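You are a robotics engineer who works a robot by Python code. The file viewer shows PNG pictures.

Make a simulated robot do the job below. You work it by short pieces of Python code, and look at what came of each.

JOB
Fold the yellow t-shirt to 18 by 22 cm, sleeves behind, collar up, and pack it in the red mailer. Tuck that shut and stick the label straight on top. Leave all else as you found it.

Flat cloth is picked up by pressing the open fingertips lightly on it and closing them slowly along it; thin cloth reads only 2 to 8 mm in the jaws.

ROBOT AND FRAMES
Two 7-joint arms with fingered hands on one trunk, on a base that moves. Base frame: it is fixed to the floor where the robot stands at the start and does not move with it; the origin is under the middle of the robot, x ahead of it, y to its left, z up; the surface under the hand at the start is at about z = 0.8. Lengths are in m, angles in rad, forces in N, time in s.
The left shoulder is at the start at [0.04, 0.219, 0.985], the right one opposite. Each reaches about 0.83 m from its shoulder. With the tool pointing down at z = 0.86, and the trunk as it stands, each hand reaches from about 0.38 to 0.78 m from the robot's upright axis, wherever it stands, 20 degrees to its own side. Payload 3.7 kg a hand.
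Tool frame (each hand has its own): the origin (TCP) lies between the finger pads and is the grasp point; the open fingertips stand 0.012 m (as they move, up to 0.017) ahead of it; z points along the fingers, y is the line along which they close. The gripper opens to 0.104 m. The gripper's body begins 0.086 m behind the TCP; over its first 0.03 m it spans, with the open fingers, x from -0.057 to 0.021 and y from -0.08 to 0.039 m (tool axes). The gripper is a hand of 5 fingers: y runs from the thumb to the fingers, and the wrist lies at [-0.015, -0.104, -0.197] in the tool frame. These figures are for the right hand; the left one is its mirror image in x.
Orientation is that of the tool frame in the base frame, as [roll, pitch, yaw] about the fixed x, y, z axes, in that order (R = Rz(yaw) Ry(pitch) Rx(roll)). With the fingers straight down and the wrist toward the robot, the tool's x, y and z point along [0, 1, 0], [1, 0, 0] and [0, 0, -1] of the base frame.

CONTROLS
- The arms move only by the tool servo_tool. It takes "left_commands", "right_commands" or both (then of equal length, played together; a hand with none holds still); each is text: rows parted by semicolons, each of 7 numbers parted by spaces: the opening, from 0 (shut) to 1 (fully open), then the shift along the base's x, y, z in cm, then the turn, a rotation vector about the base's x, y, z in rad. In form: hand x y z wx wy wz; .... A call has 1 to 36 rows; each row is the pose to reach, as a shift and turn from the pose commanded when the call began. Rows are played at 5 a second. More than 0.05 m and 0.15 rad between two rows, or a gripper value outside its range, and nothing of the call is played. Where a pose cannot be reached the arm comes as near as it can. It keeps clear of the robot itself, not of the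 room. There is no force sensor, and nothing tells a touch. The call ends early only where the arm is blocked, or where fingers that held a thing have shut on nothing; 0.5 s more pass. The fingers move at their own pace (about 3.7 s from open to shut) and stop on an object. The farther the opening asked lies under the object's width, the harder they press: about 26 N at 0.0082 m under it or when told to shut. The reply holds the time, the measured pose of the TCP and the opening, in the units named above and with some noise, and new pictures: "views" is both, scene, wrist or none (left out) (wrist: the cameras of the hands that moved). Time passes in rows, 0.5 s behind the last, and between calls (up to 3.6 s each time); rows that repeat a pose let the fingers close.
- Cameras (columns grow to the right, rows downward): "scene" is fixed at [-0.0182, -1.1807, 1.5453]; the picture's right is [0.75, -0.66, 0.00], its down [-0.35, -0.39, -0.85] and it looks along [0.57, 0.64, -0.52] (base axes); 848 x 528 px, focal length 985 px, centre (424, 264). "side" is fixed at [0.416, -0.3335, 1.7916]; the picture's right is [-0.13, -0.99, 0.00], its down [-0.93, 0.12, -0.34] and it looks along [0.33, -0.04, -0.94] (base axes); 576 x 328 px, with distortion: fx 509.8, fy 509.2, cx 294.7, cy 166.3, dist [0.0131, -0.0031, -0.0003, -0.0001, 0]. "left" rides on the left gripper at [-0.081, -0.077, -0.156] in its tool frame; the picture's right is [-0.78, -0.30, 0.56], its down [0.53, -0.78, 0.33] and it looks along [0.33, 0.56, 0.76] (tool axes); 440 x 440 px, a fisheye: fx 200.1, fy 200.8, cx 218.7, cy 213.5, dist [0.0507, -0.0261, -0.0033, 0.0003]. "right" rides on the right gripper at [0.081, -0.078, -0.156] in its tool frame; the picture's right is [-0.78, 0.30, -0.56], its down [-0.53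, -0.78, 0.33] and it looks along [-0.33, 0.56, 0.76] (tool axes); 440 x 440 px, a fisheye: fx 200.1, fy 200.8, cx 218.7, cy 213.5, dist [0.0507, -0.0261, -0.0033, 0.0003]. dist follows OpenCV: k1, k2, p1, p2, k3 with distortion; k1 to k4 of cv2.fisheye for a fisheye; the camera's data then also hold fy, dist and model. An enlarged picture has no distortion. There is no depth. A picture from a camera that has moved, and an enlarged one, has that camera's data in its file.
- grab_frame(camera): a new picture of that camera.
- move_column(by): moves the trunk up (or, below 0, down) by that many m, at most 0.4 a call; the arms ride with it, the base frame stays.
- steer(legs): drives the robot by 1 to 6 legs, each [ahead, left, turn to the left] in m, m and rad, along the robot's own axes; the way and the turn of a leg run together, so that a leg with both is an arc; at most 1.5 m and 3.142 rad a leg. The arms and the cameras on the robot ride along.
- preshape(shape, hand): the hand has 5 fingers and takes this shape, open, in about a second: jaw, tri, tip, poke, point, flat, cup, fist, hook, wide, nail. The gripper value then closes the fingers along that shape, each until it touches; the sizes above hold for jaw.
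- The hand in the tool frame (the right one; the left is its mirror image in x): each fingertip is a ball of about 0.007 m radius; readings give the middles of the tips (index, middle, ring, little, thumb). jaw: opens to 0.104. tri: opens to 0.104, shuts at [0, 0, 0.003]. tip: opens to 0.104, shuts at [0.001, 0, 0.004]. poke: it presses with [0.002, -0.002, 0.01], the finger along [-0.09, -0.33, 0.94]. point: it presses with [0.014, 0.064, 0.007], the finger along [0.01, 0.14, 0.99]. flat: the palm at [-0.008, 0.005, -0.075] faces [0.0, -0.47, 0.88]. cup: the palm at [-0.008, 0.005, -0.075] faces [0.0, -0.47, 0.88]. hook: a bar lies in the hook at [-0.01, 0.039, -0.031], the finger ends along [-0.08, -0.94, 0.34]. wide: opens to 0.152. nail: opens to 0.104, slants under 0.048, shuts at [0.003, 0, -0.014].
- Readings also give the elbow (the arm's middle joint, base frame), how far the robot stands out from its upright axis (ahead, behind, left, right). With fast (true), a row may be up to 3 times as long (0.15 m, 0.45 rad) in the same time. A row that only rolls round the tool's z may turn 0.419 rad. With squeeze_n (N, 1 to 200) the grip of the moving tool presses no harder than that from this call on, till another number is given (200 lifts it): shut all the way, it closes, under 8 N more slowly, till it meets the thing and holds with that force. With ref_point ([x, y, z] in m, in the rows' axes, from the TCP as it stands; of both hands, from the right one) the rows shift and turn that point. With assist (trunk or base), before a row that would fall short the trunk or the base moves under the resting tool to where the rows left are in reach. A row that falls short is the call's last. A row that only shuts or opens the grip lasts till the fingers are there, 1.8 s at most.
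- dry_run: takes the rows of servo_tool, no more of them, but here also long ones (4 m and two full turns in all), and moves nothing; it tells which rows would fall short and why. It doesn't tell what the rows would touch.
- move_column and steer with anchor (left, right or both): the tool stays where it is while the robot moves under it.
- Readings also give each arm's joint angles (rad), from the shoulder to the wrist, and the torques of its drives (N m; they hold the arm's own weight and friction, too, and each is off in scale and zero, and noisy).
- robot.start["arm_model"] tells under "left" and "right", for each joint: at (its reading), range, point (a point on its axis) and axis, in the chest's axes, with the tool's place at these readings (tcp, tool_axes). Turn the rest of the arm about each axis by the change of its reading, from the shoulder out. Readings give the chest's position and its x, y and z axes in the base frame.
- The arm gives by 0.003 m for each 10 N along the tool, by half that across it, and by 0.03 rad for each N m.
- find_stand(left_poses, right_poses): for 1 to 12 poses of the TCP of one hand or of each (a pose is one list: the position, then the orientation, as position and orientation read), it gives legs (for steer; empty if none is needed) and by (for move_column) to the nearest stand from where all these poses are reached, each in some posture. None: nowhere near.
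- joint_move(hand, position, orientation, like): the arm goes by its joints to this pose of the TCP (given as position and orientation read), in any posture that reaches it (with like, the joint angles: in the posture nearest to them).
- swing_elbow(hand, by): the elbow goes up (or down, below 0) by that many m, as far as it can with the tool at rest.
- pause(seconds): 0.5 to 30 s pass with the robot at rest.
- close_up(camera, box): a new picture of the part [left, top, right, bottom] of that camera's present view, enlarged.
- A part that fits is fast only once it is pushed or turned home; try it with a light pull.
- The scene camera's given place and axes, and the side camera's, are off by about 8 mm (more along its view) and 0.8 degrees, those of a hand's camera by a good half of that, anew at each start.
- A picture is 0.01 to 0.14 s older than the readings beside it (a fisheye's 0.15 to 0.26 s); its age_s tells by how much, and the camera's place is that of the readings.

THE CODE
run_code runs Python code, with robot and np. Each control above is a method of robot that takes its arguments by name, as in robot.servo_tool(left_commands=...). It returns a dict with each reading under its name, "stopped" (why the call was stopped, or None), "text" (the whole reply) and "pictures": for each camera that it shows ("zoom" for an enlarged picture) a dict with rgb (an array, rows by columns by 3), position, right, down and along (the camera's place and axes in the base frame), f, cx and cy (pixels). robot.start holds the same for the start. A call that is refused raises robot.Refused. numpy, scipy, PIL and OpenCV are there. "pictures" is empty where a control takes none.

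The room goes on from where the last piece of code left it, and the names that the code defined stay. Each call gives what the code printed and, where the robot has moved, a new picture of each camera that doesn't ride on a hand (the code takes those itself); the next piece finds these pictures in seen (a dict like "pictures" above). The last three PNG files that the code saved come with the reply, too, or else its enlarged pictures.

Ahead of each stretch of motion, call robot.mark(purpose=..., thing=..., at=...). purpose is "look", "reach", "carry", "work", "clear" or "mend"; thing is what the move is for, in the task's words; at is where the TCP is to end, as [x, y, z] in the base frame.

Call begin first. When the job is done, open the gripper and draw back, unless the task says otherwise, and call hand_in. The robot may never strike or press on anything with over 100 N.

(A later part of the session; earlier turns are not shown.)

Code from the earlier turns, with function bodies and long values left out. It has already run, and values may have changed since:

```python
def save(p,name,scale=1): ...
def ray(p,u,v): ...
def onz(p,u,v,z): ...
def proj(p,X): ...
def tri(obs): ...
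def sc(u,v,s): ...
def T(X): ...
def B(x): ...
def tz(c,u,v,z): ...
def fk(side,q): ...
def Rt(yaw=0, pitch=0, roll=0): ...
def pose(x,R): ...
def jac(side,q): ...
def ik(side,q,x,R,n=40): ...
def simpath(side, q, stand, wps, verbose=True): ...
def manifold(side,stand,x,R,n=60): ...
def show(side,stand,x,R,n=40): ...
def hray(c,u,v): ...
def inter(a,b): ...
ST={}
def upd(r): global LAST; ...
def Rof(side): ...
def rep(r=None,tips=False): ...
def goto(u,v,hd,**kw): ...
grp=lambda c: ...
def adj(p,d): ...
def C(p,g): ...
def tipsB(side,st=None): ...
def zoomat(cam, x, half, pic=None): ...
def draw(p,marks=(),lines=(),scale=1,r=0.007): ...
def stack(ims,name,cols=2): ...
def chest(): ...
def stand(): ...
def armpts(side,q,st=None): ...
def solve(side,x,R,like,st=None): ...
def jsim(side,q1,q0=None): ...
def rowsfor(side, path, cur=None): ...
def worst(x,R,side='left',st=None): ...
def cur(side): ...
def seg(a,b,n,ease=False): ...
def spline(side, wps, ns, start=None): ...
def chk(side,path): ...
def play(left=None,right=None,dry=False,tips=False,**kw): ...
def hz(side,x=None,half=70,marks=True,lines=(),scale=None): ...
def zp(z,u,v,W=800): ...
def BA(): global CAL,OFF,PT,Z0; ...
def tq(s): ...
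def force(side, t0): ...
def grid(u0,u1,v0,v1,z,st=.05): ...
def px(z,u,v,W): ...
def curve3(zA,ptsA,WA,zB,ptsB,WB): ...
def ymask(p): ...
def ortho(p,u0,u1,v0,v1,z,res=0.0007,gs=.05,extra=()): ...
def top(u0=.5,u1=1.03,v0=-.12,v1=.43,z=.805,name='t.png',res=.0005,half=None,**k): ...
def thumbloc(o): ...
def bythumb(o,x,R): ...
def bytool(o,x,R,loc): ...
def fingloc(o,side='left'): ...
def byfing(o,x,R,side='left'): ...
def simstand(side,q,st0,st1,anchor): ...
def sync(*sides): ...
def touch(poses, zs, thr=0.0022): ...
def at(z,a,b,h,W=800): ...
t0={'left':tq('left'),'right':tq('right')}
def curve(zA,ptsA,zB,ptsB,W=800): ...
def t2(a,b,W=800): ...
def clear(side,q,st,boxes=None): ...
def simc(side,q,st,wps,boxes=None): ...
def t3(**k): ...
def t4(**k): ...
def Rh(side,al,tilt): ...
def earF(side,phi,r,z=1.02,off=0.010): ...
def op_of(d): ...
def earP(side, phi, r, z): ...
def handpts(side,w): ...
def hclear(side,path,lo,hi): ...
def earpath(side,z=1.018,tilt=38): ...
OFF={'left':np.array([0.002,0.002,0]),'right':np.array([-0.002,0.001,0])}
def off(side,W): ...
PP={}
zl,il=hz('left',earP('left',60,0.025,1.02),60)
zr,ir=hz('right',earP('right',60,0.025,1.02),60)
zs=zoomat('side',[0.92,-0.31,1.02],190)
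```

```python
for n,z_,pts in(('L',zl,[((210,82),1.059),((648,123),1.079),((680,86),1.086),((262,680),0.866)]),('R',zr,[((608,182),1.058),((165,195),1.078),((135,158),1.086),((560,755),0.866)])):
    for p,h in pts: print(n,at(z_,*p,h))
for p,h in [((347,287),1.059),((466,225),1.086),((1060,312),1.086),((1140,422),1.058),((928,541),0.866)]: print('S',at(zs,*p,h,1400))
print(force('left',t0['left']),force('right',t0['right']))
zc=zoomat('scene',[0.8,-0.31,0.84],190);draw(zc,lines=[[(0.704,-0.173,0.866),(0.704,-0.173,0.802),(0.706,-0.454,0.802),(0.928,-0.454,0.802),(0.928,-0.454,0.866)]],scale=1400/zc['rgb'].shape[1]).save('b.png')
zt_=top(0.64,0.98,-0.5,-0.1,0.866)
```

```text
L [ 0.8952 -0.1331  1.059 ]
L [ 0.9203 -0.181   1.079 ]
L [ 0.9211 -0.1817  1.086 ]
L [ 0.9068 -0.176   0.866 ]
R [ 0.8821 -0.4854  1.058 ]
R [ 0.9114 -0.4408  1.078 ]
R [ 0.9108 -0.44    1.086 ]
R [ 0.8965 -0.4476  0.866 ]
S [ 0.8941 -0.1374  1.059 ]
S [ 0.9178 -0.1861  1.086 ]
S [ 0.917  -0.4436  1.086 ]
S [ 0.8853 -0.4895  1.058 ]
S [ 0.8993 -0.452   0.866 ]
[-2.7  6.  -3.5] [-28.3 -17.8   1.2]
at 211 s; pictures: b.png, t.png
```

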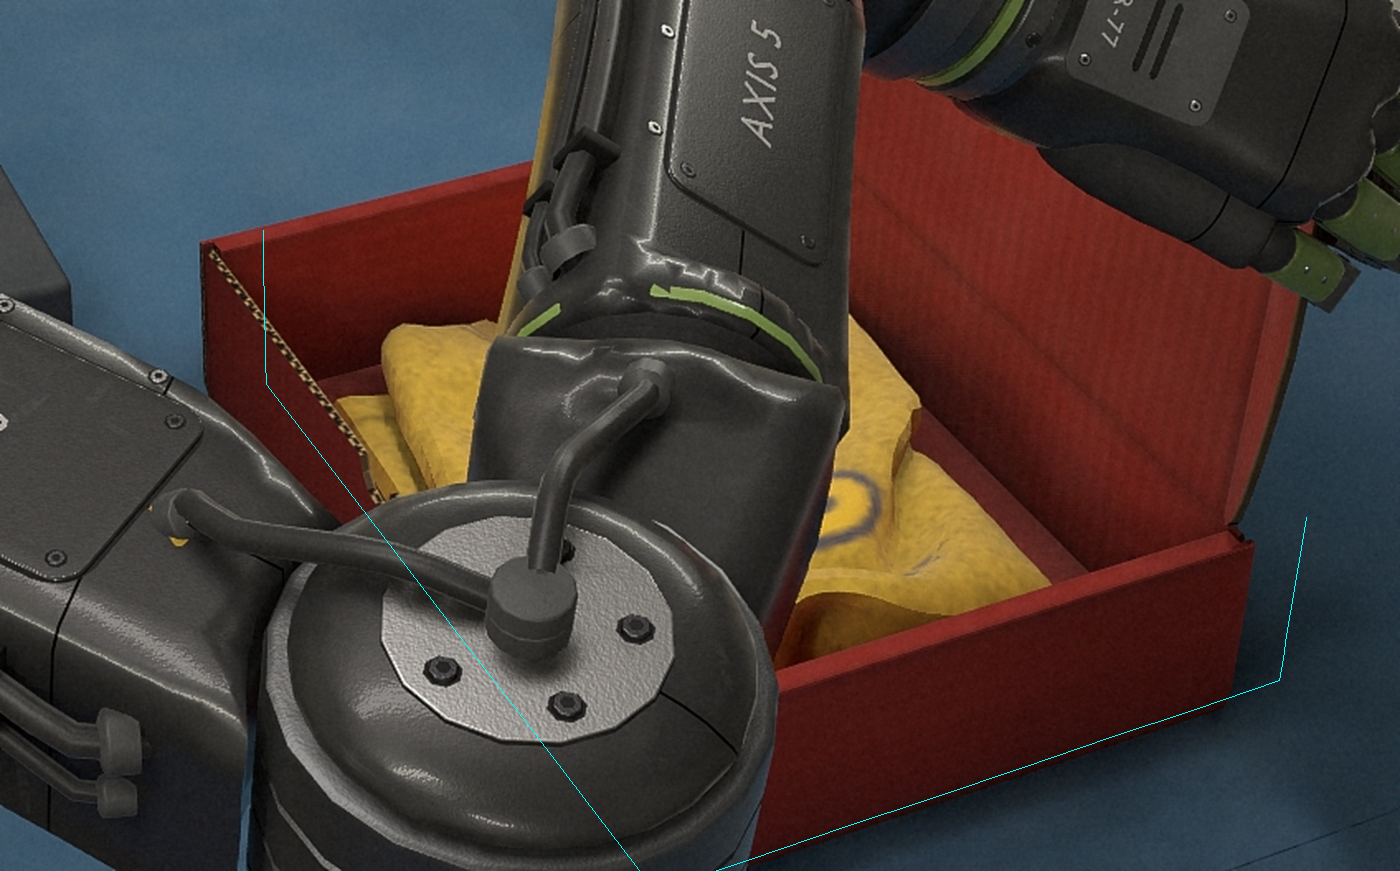

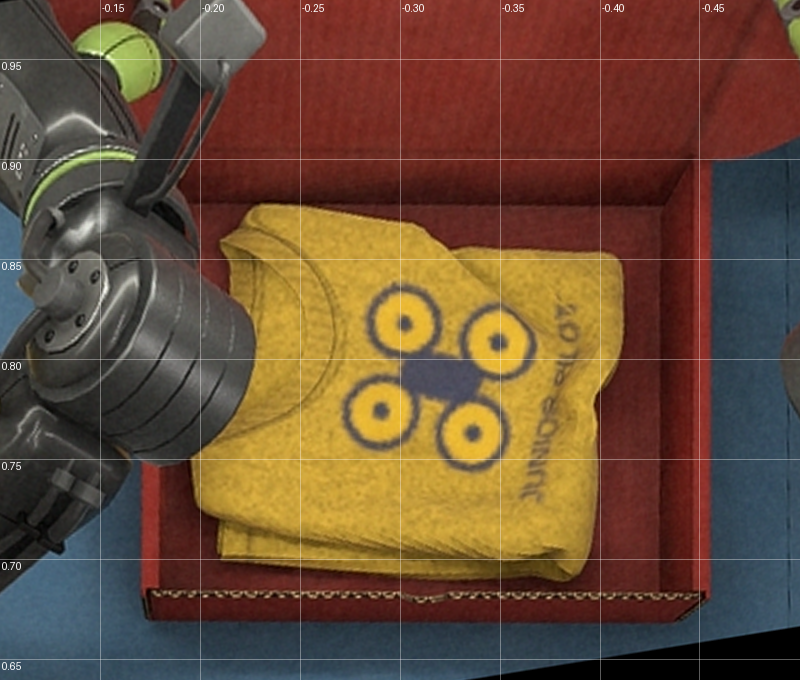

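```python
Lw=[(0.0,[0.906,-0.172,1.018],Rh('left',28,40)),(0.0,[0.903,-0.180,1.018],Rh('left',23,40))]
Rw=[(0.0,[0.901,-0.453,1.018],Rh('right',28,40)),(0.0,[0.896,-0.443,1.018],Rh('right',23,40))]
simc('left',np.array(ST['left_joint angles']),stand(),Lw)
play(spline('left',Lw,[3,4]),spline('right',Rw,[3,4]),tips=True,squeeze_n=10)
def earlook(half=75):
    global zl,zr,zs
    zl,il=hz('left',None,half);zr,ir=hz('right',None,half);stack([il,ir],'a.png')
    zs=zoomat('side',[0.88,-0.31,0.98],190);draw(zs,scale=1400/zs['rgb'].shape[1]).save('b.png')
earlook()
```

```text
left [ 0.91 -0.17  1.02] err 0.000 0.00 elb [0.58 0.02 0.98] maxv 0.03 wr [ 0.72 -0.19  1.13] [ 1.  -0.  -0.9  1.6 -0.1 -1.7  2. ]
left [ 0.9  -0.18  1.02] err 0.000 0.00 elb [0.59 0.   0.98] maxv 0.01 wr [ 0.71 -0.21  1.13] [ 1.  -0.1 -0.9  1.6 -0.2 -1.8  2.1]
t 212.8 base [ 0.2944 -0.2112] hd 6.3 chest z 1.1384 out [0.63, 0.36, 0.28, 0.55]
  left [ 0.903  -0.1751  1.0176] op 0.0081 elb [0.59  0.02  0.995] q [ 1.06 -0.02 -0.96  1.56 -0.11 -1.8   2.18]
     tips [[-0.0054, 0.0093, 0.0036], [0.0118, 0.0117, 0.0035], [0.0281, 0.0173, 0.0015], [0.0417, 0.0078, -0.0113], [-0.0004, -0.0038, 0.0004]] tq [15.69, -5.84, 5.04, 5.66, 0.45, 1.92, -0.16]
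  right [ 0.8962 -0.4488  1.0197] op 0.005 elb [ 0.557 -0.66   1.086] q [ 1.24  1.01 -1.18  2.05  0.43 -1.59  2.47]
     tips [[0.0054, 0.0069, 0.0031], [-0.0118, 0.0095, 0.004], [-0.0281, 0.0127, 0.0003], [-0.0439, 0.0098, -0.0118], [0.0007, -0.0056, 0.0015]] tq [14.41, -3.71, 4.66, 2.17, -0.4, 2.85, 0.03]
   left err mm [ 0.   4.9 -0.4] rot [0.004 0.    0.006]
   right err mm [ 0.2 -5.8  1.7] rot [-0.009 -0.005 -0.005]
at 213 s; pictures: scene, side, a.png, b.png
```

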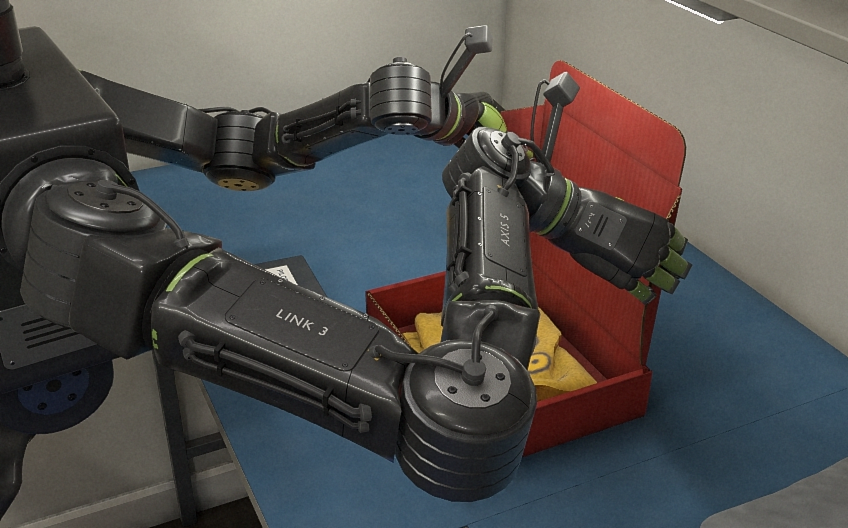

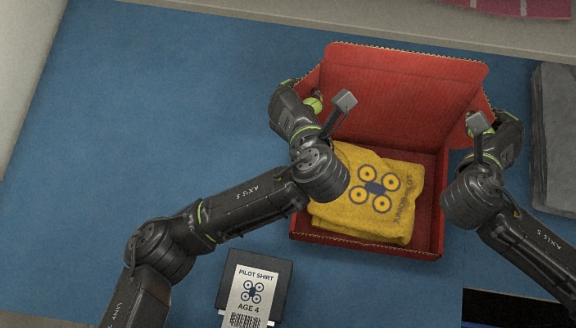

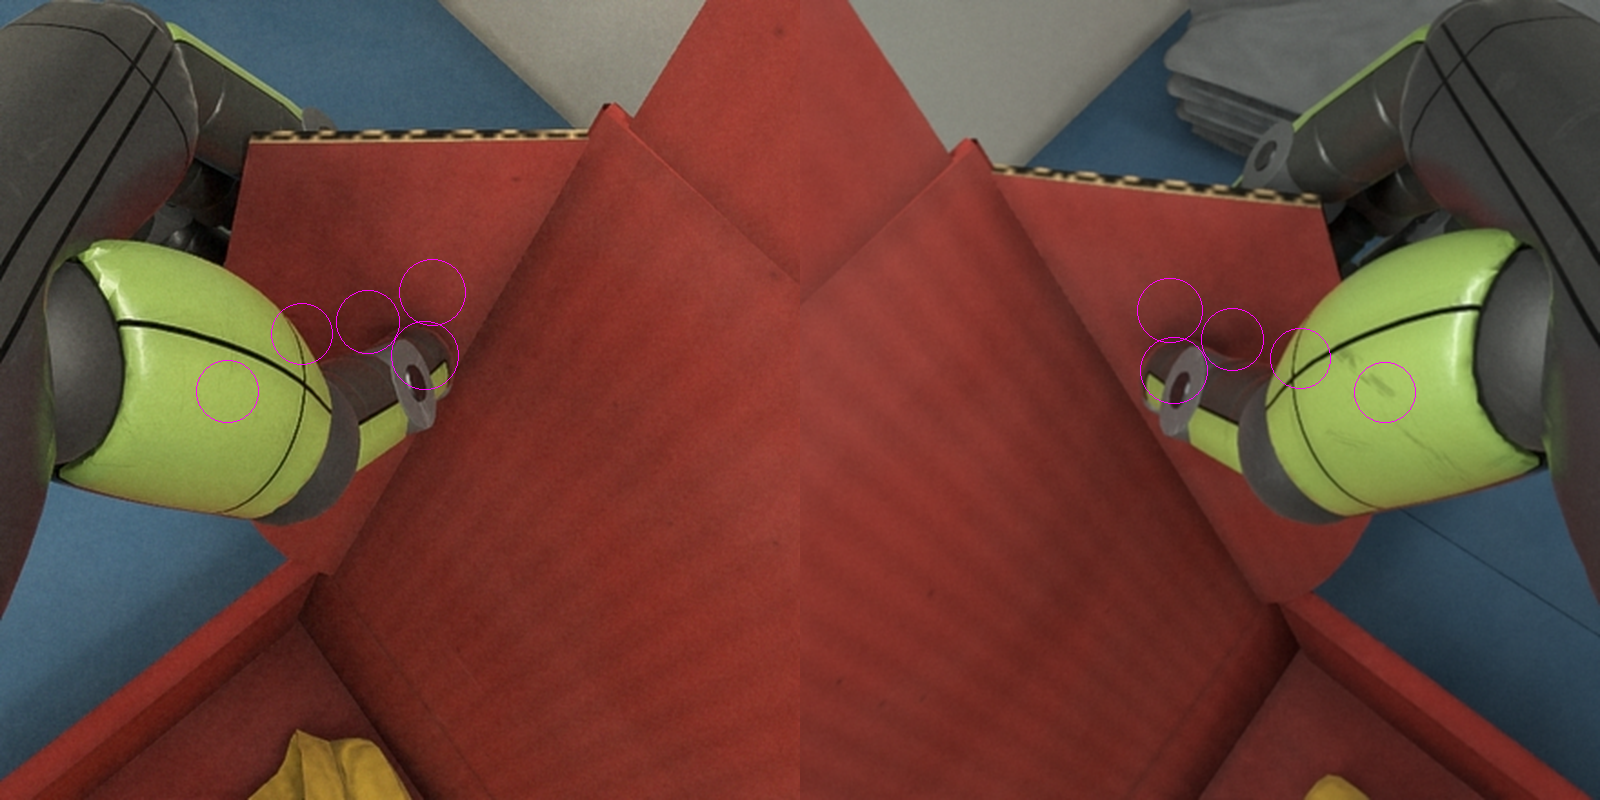

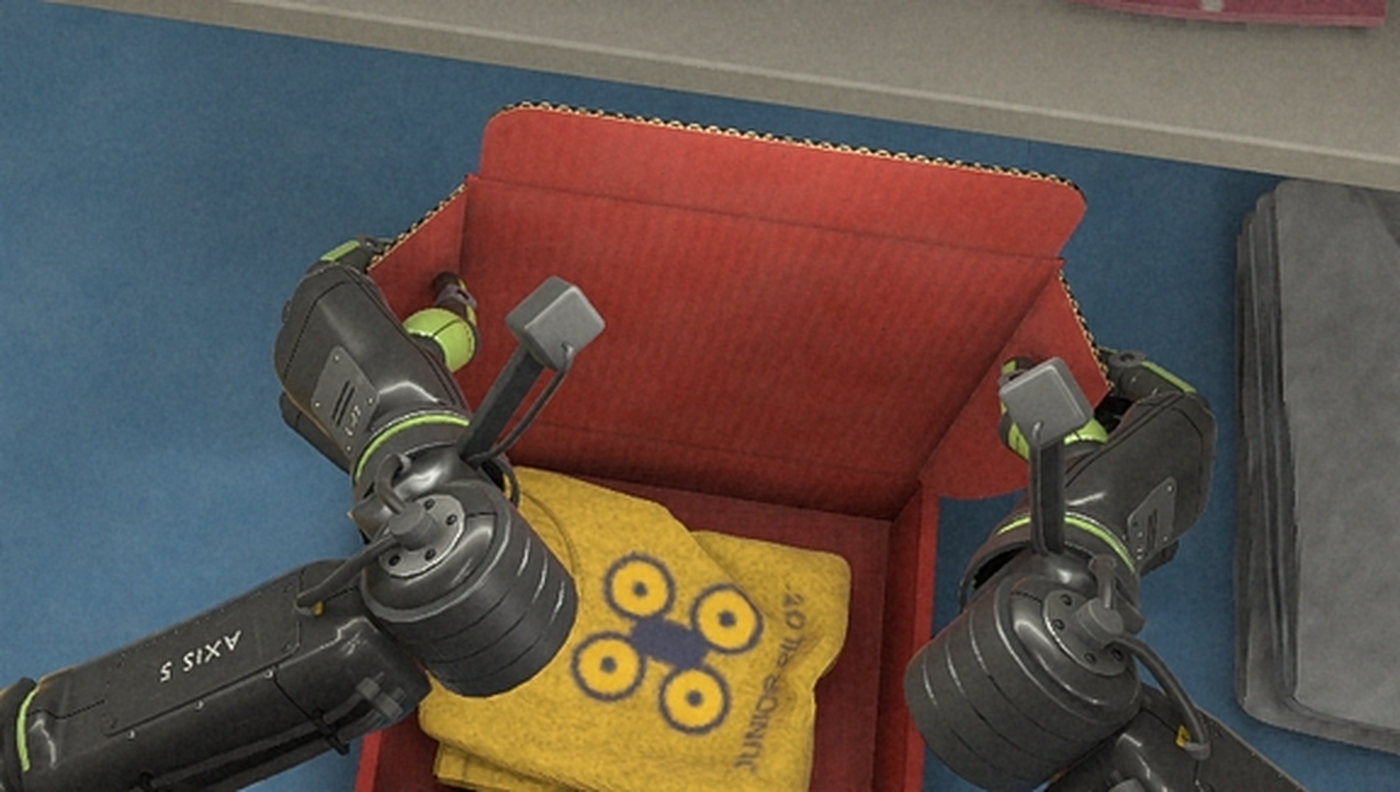

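```python
def thumbnow(side): return T(ST[side+'_position'])+T(Rof(side)@np.array(ST[side+'_fingertips'][4]))
PP={}
for side,s in(('left',1),('right',-1)):
    Th=thumbnow(side);print(Th)
    PP[side]=spline(side,[bythumb(0.2,Th+[-0.002,0,0],Rh(side,26,40)),bythumb(0.42,Th+[-0.022,s*0.012,0],Rh(side,32,40))],[4,4])
robot.mark(purpose='mend',thing='red mailer (take the side flaps nearer their edges)',at=[float(a) for a in B(PP['right'][-1][1])])
play(PP['left'],PP['right'],tips=True);earlook()
```

```text
[ 0.9021 -0.1788  1.0176]
[ 0.8955 -0.443   1.0192]
t 214.9 base [ 0.2944 -0.2112] hd 6.3 chest z 1.1384 out [0.64, 0.36, 0.32, 0.58]
  left [ 0.8928 -0.1397  1.0191] op 0.0423 elb [0.575 0.075 0.98 ] q [ 1.    0.15 -0.88  1.75  0.01 -1.69  2.05]
     tips [[-0.0056, 0.0294, 0.0042], [0.0106, 0.0283, 0.0041], [0.0261, 0.0295, 0.0009], [0.042, 0.0315, -0.0128], [-0.0003, -0.0283, 0.0027]] tq [15.13, 1.55, 7.23, 4.7, -0.67, 0.61, -0.22]
  right [ 0.8872 -0.4823  1.0212] op 0.0434 elb [ 0.505 -0.7    1.1  ] q [ 1.19  1.21 -1.13  2.08  0.55 -1.29  2.33]
     tips [[0.0061, 0.0288, 0.0032], [-0.0115, 0.0292, 0.0043], [-0.0268, 0.0286, 0.0002], [-0.043, 0.0307, -0.0121], [0.0, -0.0296, 0.0028]] tq [12.11, 4.02, 4.79, -0.18, -1.01, 0.43, -0.06]
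   left err mm [-1.2  0.5 -0.5] rot [ 0.001  0.001 -0.001]
   right err mm [-0.1 -0.7  0.1] rot [ 0.001  0.002 -0.   ]
at 215 s; pictures: scene, side, a.png, b.png
```

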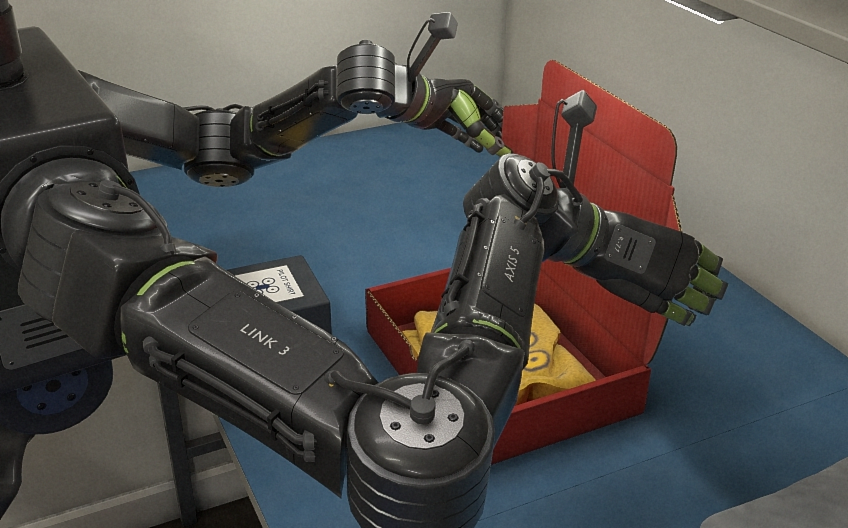

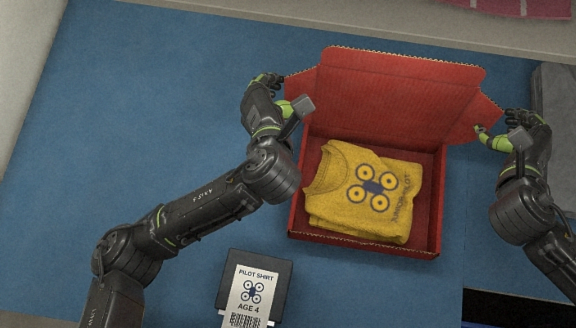

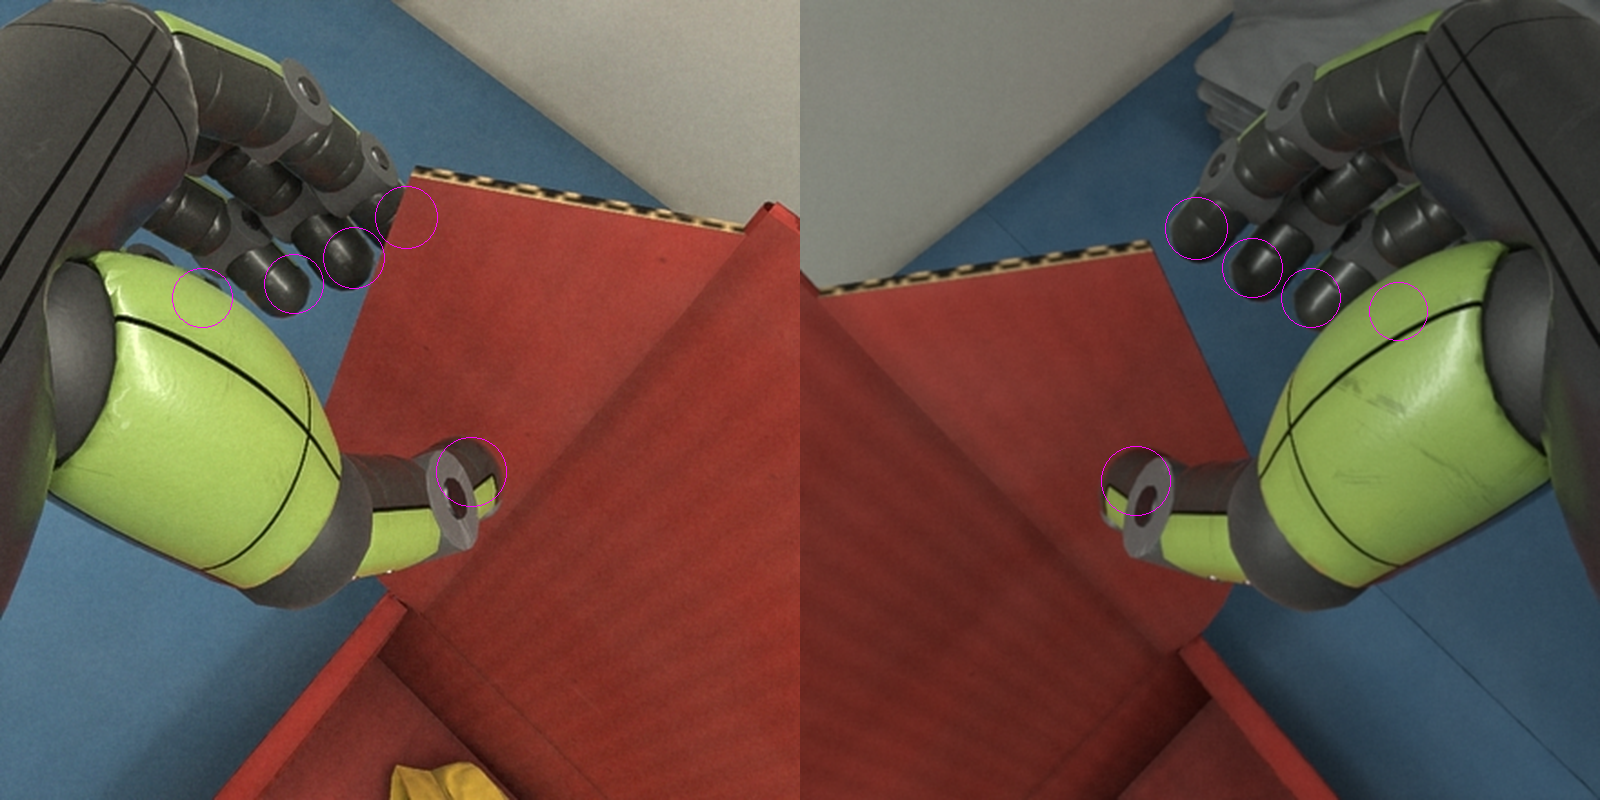

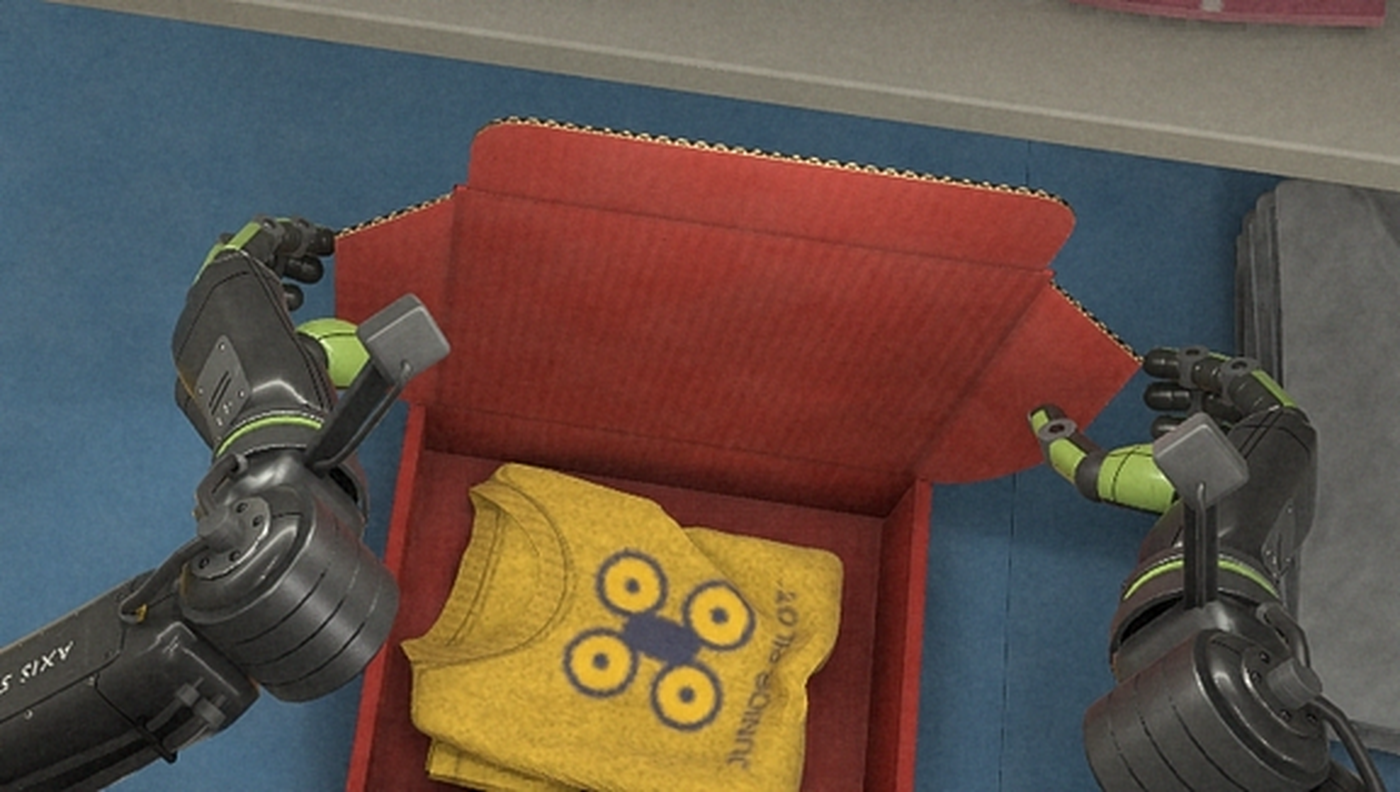

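```python
def ang(a,b): return np.degrees(np.arctan2(b[0]-a[0],abs(a[1]-b[1])))
for n,z_,pts in(('L',zl,[((414,172),1.059),((745,227),1.079),((770,204),1.086),((390,597),0.866)]),('R',zr,[((349,245),1.058),((20,290),1.078),((392,645),0.866)])):
    X=[at(z_,*p,h) for p,h in pts];print(n,X,ang(X[0],X[1]))
X=[at(zs,*p,h,1400) for p,h in [((335,236),1.059),((452,195),1.079),((1142,361),1.058),((1053,283),1.078),((457,186),1.086),((1052,270),1.086),((418,405),0.866),((924,479),0.866)]];print(np.array(X),ang(X[0],X[1]),ang(X[2],X[3]))
print([T(x) for x in tipsB('left')],[T(x) for x in tipsB('right')])
zt_=top(0.64,0.98,-0.5,-0.1,0.866)
```

```text
L [array([ 0.8947, -0.1253,  1.059 ]), array([ 0.9121, -0.1749,  1.079 ]), array([ 0.9117, -0.1755,  1.086 ]), array([ 0.9038, -0.1656,  0.866 ])] 19.352275729689353
R [array([ 0.8854, -0.4831,  1.058 ]), array([ 0.9062, -0.4356,  1.078 ]), array([ 0.8986, -0.4433,  0.866 ])] 23.645882174368605
[[ 0.8943 -0.1287  1.059 ]
 [ 0.9116 -0.1779  1.079 ]
 [ 0.8913 -0.4871  1.058 ]
 [ 0.9116 -0.4405  1.078 ]
 [ 0.9122 -0.1797  1.086 ]
 [ 0.9131 -0.4373  1.086 ]
 [ 0.9055 -0.1703  0.866 ]
 [ 0.9065 -0.4455  0.866 ]] 19.348855835237227 23.578953305203985
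[array([ 0.9142, -0.1184,  1.0207]), array([ 0.9047, -0.1138,  1.0084]), array([ 0.8948, -0.1062,  0.9986]), array([ 0.8783, -0.0935,  0.9952]), array([ 0.8797, -0.1649,  1.0176])] [array([ 0.9079, -0.5033,  1.0238]), array([ 0.8992, -0.5092,  1.0096]), array([ 0.8878, -0.5156,  1.0005]), array([ 0.8721, -0.5279,  0.996 ]), array([ 0.8733, -0.456 ,  1.0194])]
at 215 s; pictures: t.png
```

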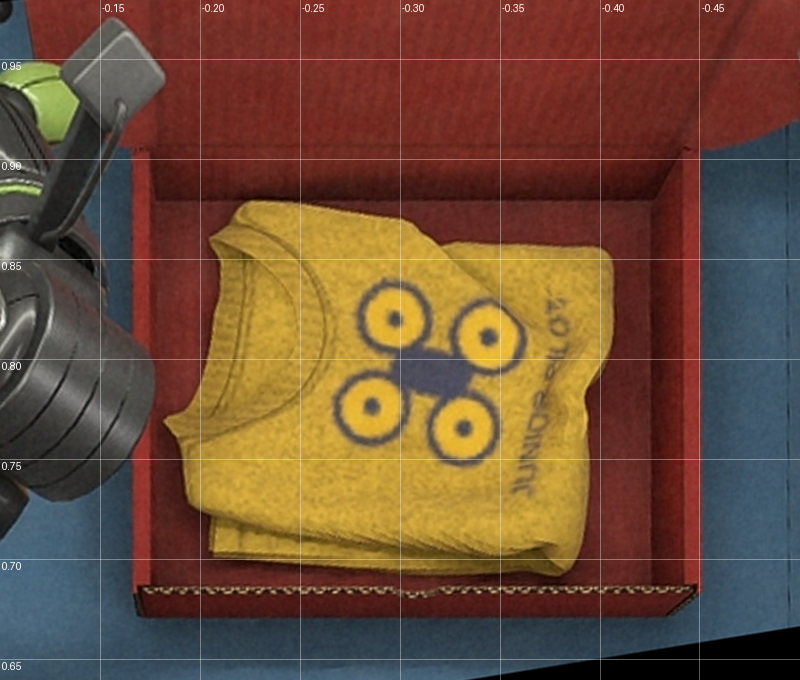

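```python
CR={'left':np.array([0.9097,-0.175]),'right':np.array([0.904,-0.436])}
def earF(side,phi,r,z=1.018,off=0.010):
    s=1 if side=='left' else -1;p=np.radians(phi);c=CR[side]
    return np.array([c[0]-r*np.sin(p)+off*np.cos(p),c[1]+s*(r*np.cos(p)+off*np.sin(p)),z])
PP={}
for side,s in(('left',1),('right',-1)):
    W=[(0.2,earP(side,22,0.039,1.018),Rh(side,44,38)),(0.0,earP(side,30,0.039,1.018),Rh(side,44,38)),(0.0,earP(side,31,0.039,1.018),Rh(side,43,38))]
    W+=[(0.0,earP(side,p,0.039,1.018)+[0,-s*d,0],Rh(side,a,39)) for p,a,d in((50,34,.002),(70,27,.003),(88,24,.003))]
    PP[side]=spline(side,W,[4,4,1,2,2,3]);print(chk(side,PP[side]));simc(side,np.array(ST[side+'_joint angles']),stand(),W[-1:])
robot.mark(purpose='work',thing='red mailer (fold the side flaps in)',at=[float(a) for a in B(PP['right'][-1][1])])
play(PP['left'],PP['right'],tips=True,squeeze_n=14);earlook()
```

```text
(np.float64(0.009), 0.079)
left [ 0.87 -0.18  1.02] err 0.000 0.00 elb [0.58 0.03 0.98] maxv 0.05 wr [ 0.68 -0.21  1.13] [ 1.   0.  -1.   1.7 -0.1 -1.9  2.2]
(np.float64(0.009), 0.079)
right [ 0.87 -0.43  1.02] err 0.000 0.00 elb [ 0.55 -0.67  1.08] maxv -0.67 wr [ 0.67 -0.41  1.13] [ 1.2  1.  -1.2  2.2  0.4 -1.6  2.5]
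t 218.6 base [ 0.2944 -0.2112] hd 6.3 chest z 1.1379 out [0.6, 0.36, 0.28, 0.56]
  left [ 0.8701 -0.1729  1.0179] op 0.0003 elb [0.583 0.032 0.981] q [ 1.02  0.02 -0.97  1.72 -0.13 -1.88  2.19]
     tips [[-0.0055, 0.008, 0.0038], [0.0106, 0.0051, 0.0034], [0.0267, 0.0058, -0.0012], [0.0415, 0.0032, -0.0136], [-0.0017, -0.0069, 0.0024]] tq [14.48, -4.55, 5.19, 4.87, 0.27, 1.9, -0.29]
  right [ 0.8649 -0.4396  1.0185] op 0.0 elb [ 0.549 -0.668  1.086] q [ 1.23  1.04 -1.19  2.18  0.42 -1.65  2.54]
     tips [[0.0068, 0.0083, 0.0057], [-0.0115, 0.0063, 0.0032], [-0.0272, 0.001, 0.0001], [-0.0431, 0.0018, -0.012], [0.0024, -0.0073, 0.002]] tq [13.58, -2.29, 4.11, 2.01, -0.49, 2.61, -0.17]
   left err mm [-0.6  3.7 -0.1] rot [0.002 0.001 0.005]
   right err mm [-0.2 -5.3  0.5] rot [-0.004  0.001 -0.014]
at 219 s; pictures: scene, side, a.png, b.png
```

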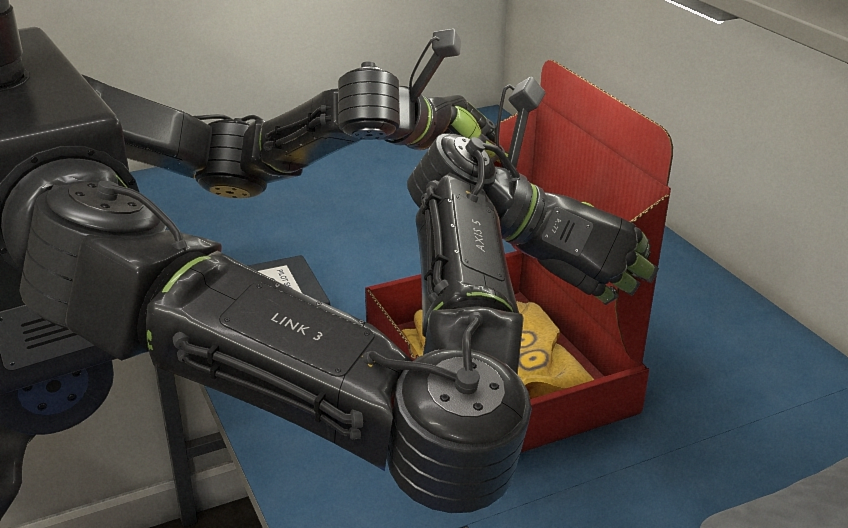

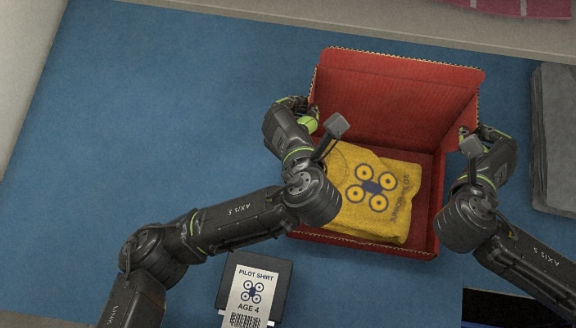

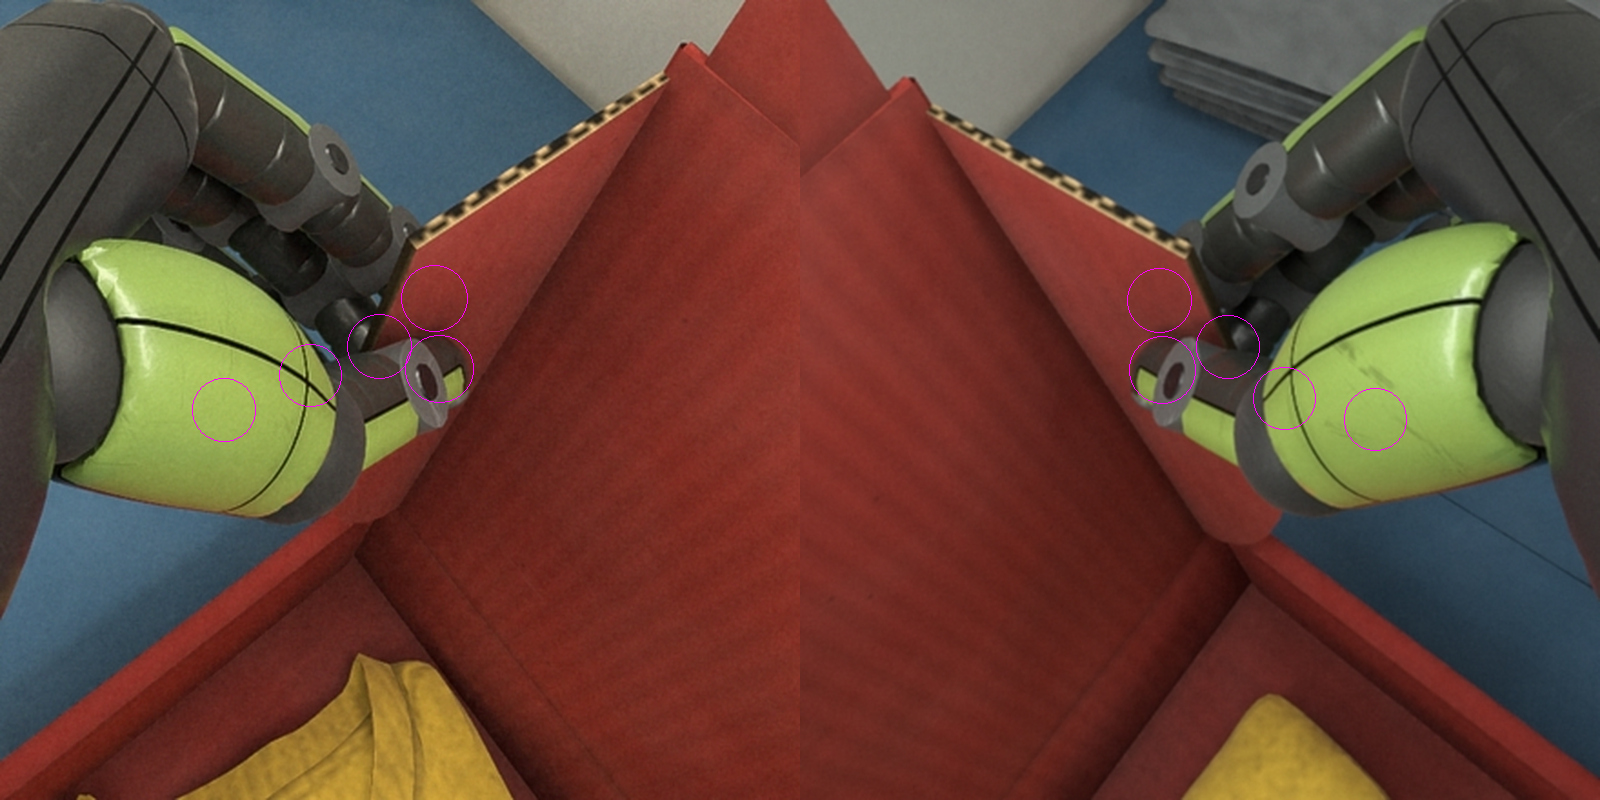

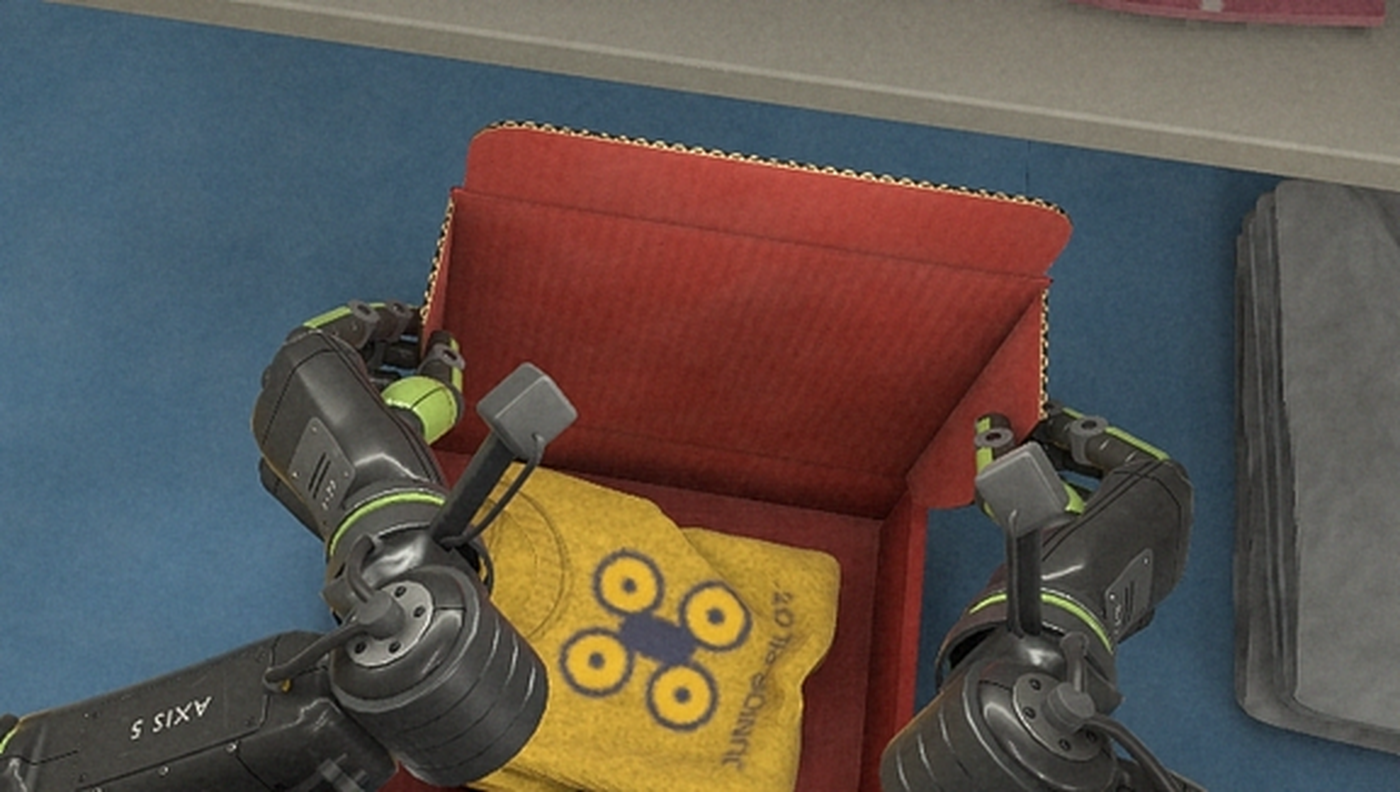

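```python
def byidx(side,o,x,R): return bytool(o,x,R,[-0.006 if side=='left' else 0.006,0.007+0.052*o,0.004])
for n,z_,pts in(('L',zl,[((412,245),1.059),((667,75),1.079)]),('R',zr,[((388,250),1.058),((130,108),1.078)])):
    X=[at(z_,*p,h) for p,h in pts];print(n,X,ang(X[0],X[1]))
print(T(tipsB('left')[0]),T(tipsB('right')[0]))
CR={'left':np.array([0.9097,-0.176]),'right':np.array([0.902,-0.436])}
PP={}
for side,s in(('left',1),('right',-1)):
    W=[byidx(side,o,earF(side,p,r,1.02,0.0095)+[0,-s*.004,0],Rh(side,a,38)) for o,p,r,a in((0.1,86,.032,25),(0.2,102,.031,28),(0.3,118,.0295,30),(0.42,135,.028,32))]
    PP[side]=spline(side,W,[2,2,2,3]);print(chk(side,PP[side]),[np.round(w[1]+T(w[2]@[-0.006*s,0.007+0.052*w[0],0.004]),3) for w in W]);simc(side,np.array(ST[side+'_joint angles']),stand(),W[-1:])
play(PP['left'],PP['right'],tips=True);earlook()
```

```text
L [array([ 0.8576, -0.1703,  1.059 ]), array([ 0.9095, -0.1755,  1.079 ])] 84.28807464573238
R [array([ 0.8524, -0.4413,  1.058 ]), array([ 0.9029, -0.4327,  1.078 ])] 80.34930279812305
[ 0.8792 -0.1682  1.0198] [ 0.8761 -0.4438  1.0202]
(np.float64(0.008), 0.026) [array([ 0.878, -0.168,  1.02 ]), array([ 0.877, -0.177,  1.02 ]), array([ 0.879, -0.185,  1.02 ]), array([ 0.883, -0.193,  1.02 ])]
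left [ 0.86 -0.21  1.02] err 0.000 0.00 elb [0.58 0.02 0.98] maxv 0.03 wr [ 0.67 -0.22  1.13] [ 1.  -0.  -1.   1.7 -0.1 -1.8  2.2]
(np.float64(0.008), 0.026) [array([ 0.871, -0.444,  1.02 ]), array([ 0.87 , -0.435,  1.02 ]), array([ 0.871, -0.427,  1.02 ]), array([ 0.875, -0.419,  1.02 ])]
right [ 0.85 -0.4   1.02] err 0.000 0.00 elb [ 0.55 -0.67  1.08] maxv -0.67 wr [ 0.66 -0.4   1.13] [ 1.2  1.  -1.2  2.2  0.4 -1.6  2.5]
t 220.9 base [ 0.2944 -0.2112] hd 6.3 chest z 1.1378 out [0.6, 0.36, 0.28, 0.55]
  left [ 0.862  -0.2107  1.0178] op 0.0454 elb [0.58  0.023 0.976] q [ 1.   -0.01 -0.98  1.74 -0.1  -1.8   2.15]
     tips [[-0.0066, 0.0319, 0.0036], [0.0104, 0.0291, 0.0043], [0.0271, 0.0283, 0.0001], [0.0432, 0.0311, -0.0121], [0.0, -0.0297, 0.0032]] tq [13.43, -3.23, 5.17, 4.76, -0.21, 1.61, -0.29]
  right [ 0.8542 -0.4018  1.0182] op 0.0437 elb [ 0.549 -0.666  1.081] q [ 1.2   1.03 -1.18  2.23  0.42 -1.57  2.5 ]
     tips [[0.0065, 0.0308, 0.0061], [-0.0111, 0.0291, 0.0041], [-0.0281, 0.0288, 0.0], [-0.0429, 0.0305, -0.0117], [0.0002, -0.0298, 0.003]] tq [12.9, -0.13, 4.39, 1.21, -0.71, 1.7, -0.14]
   left err mm [-0.1  3.2  0.1] rot [0.003 0.005 0.006]
   right err mm [-0.2 -3.7  0.5] rot [ 0.001 -0.001 -0.009]
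at 222 s; pictures: scene, side, a.png, b.png
```

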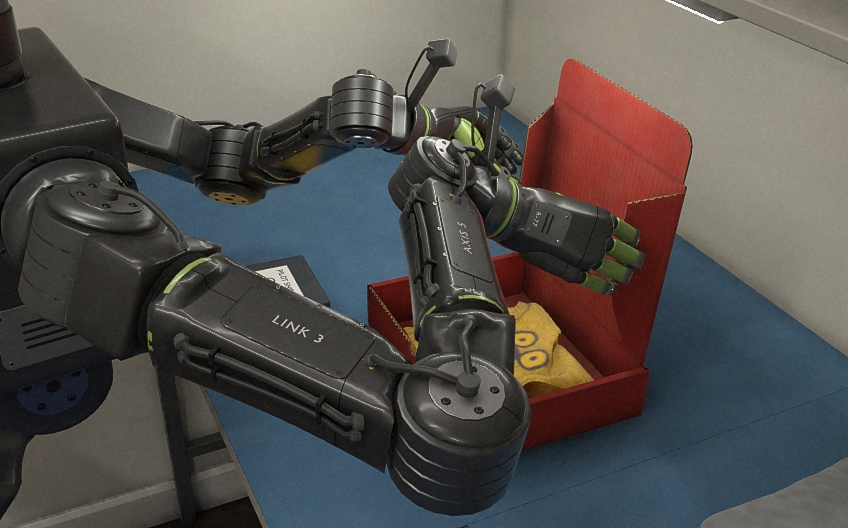

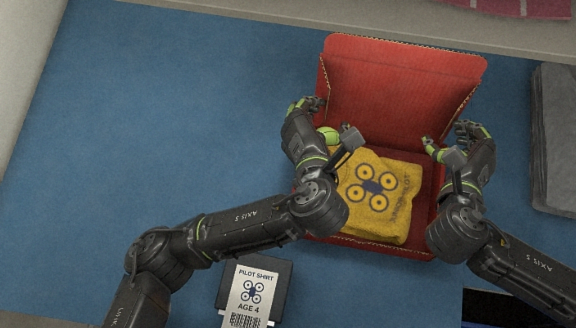

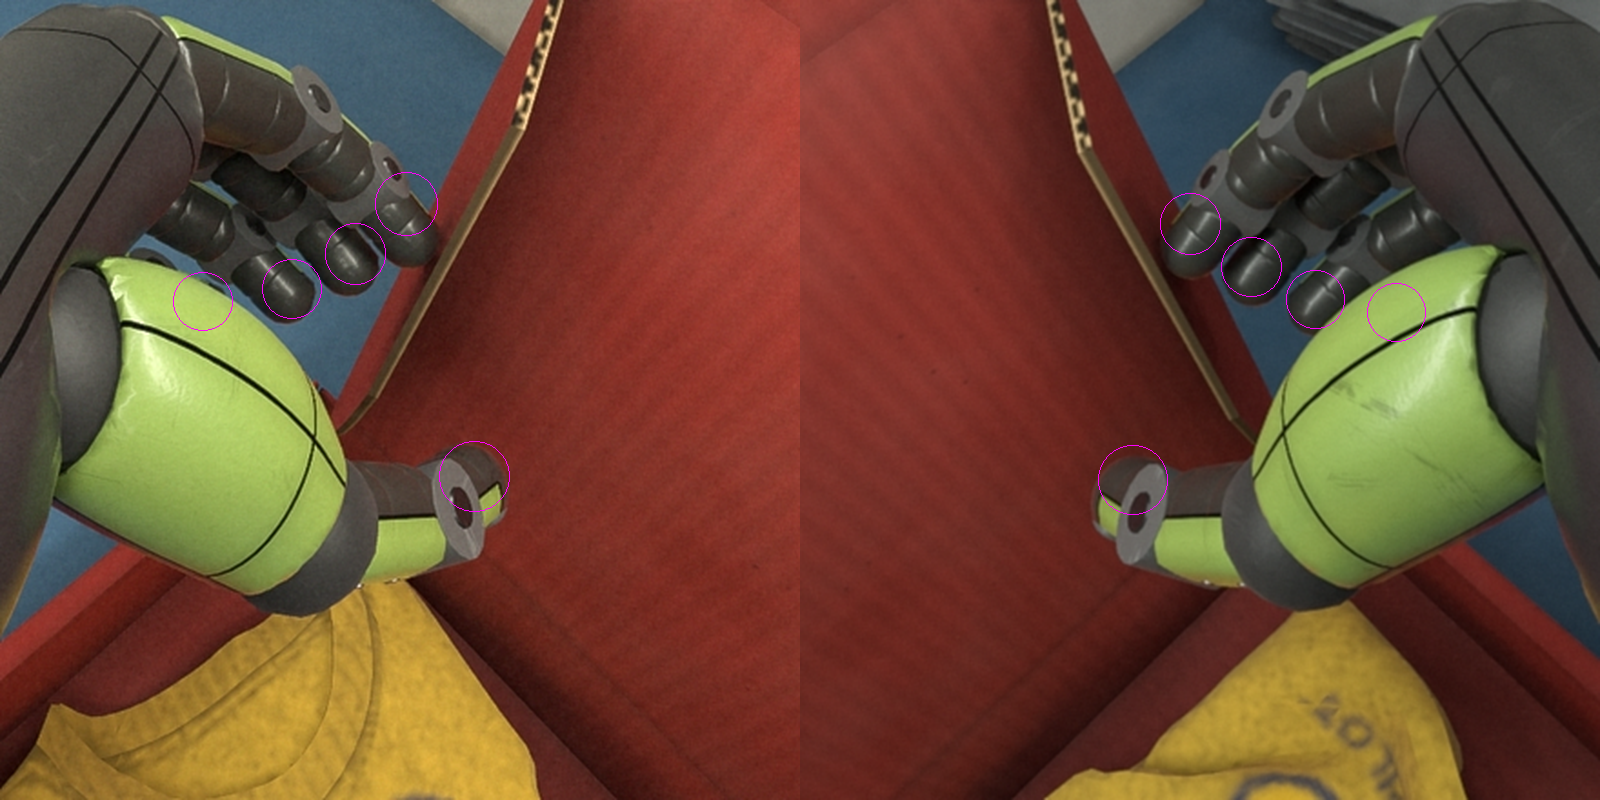

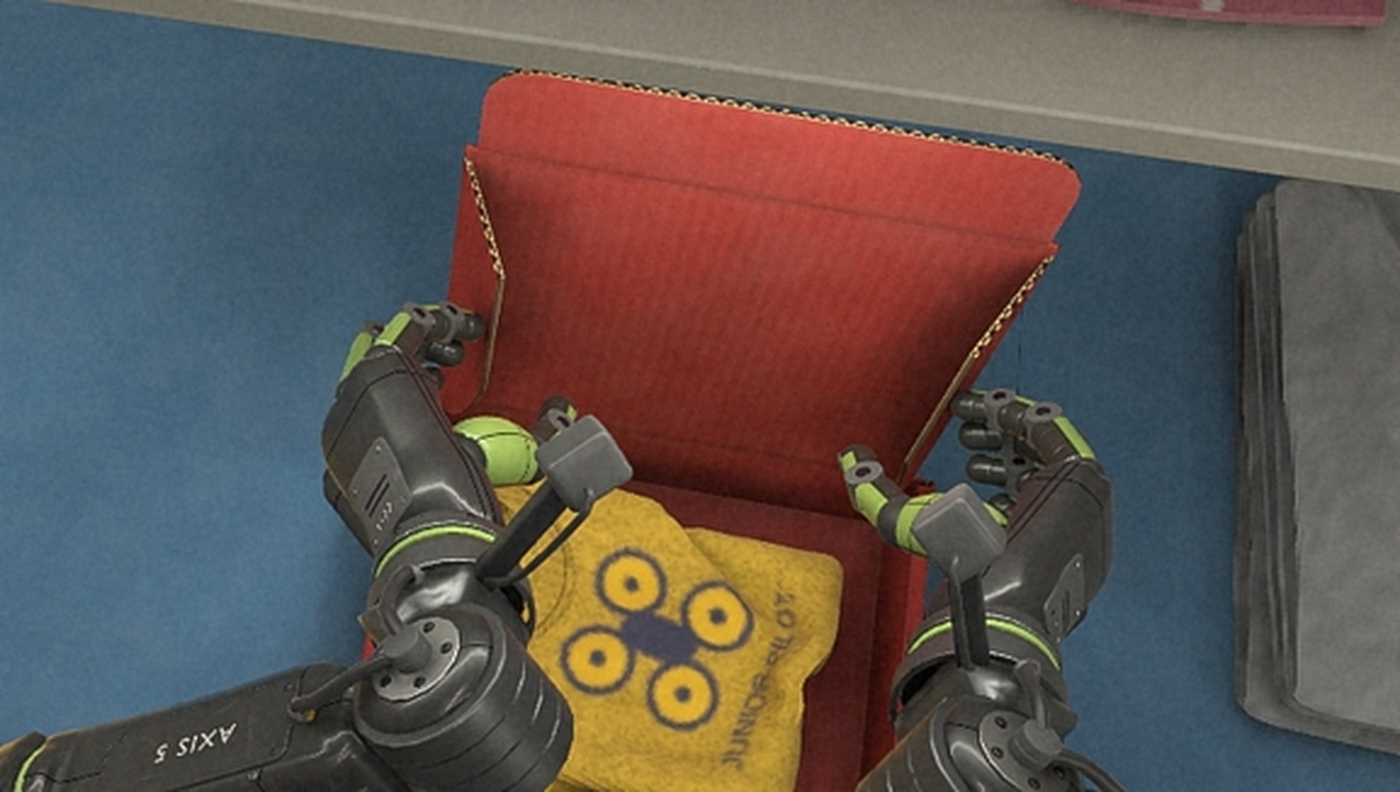

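```python
zc=zoomat('scene',[0.9,-0.31,1.03],200);draw(zc,scale=1400/zc['rgb'].shape[1]).save('b.png')
X=[at(zs,*p,h,1400) for p,h in [((502,273),1.064),((468,160),1.079),((976,356),1.063),((1053,258),1.078),((468,147),1.085),((1057,245),1.085),((922,484),0.866)]];print(np.array(X))
def ang2(t,r,s): return np.degrees(np.arctan2(r[0]-t[0],s*(t[1]-r[1])))
print(ang2(X[0],X[1],1),ang2(X[2],X[3],-1))
print(tri([(zs,*px(zs,502,273,1400)),(zl,*px(zl,520,127,800))]),tri([(zs,*px(zs,976,356,1400)),(zr,*px(zr,283,150,800))]))
print(T(tri([(zs,*px(zs,502,273,1400)),(zl,*px(zl,520,127,800))])[0]),T(tri([(zs,*px(zs,976,356,1400)),(zr,*px(zr,283,150,800))])[0]))
```

```text
[[ 0.8853 -0.2047  1.064 ]
 [ 0.9301 -0.1824  1.079 ]
 [ 0.8793 -0.4137  1.063 ]
 [ 0.9239 -0.4401  1.078 ]
 [ 0.9329 -0.1816  1.085 ]
 [ 0.9262 -0.4392  1.085 ]
 [ 0.9034 -0.4446  0.866 ]]
116.53714288928978 120.61447728035526
(array([ 0.7938, -0.4443,  1.0601]), [0.0014, 0.0014]) (array([ 0.7333, -0.6455,  1.0522]), [0.0029, 0.0029])
[ 0.8866 -0.2036  1.0601] [ 0.885  -0.4138  1.0522]
at 222 s; pictures: b.png
```

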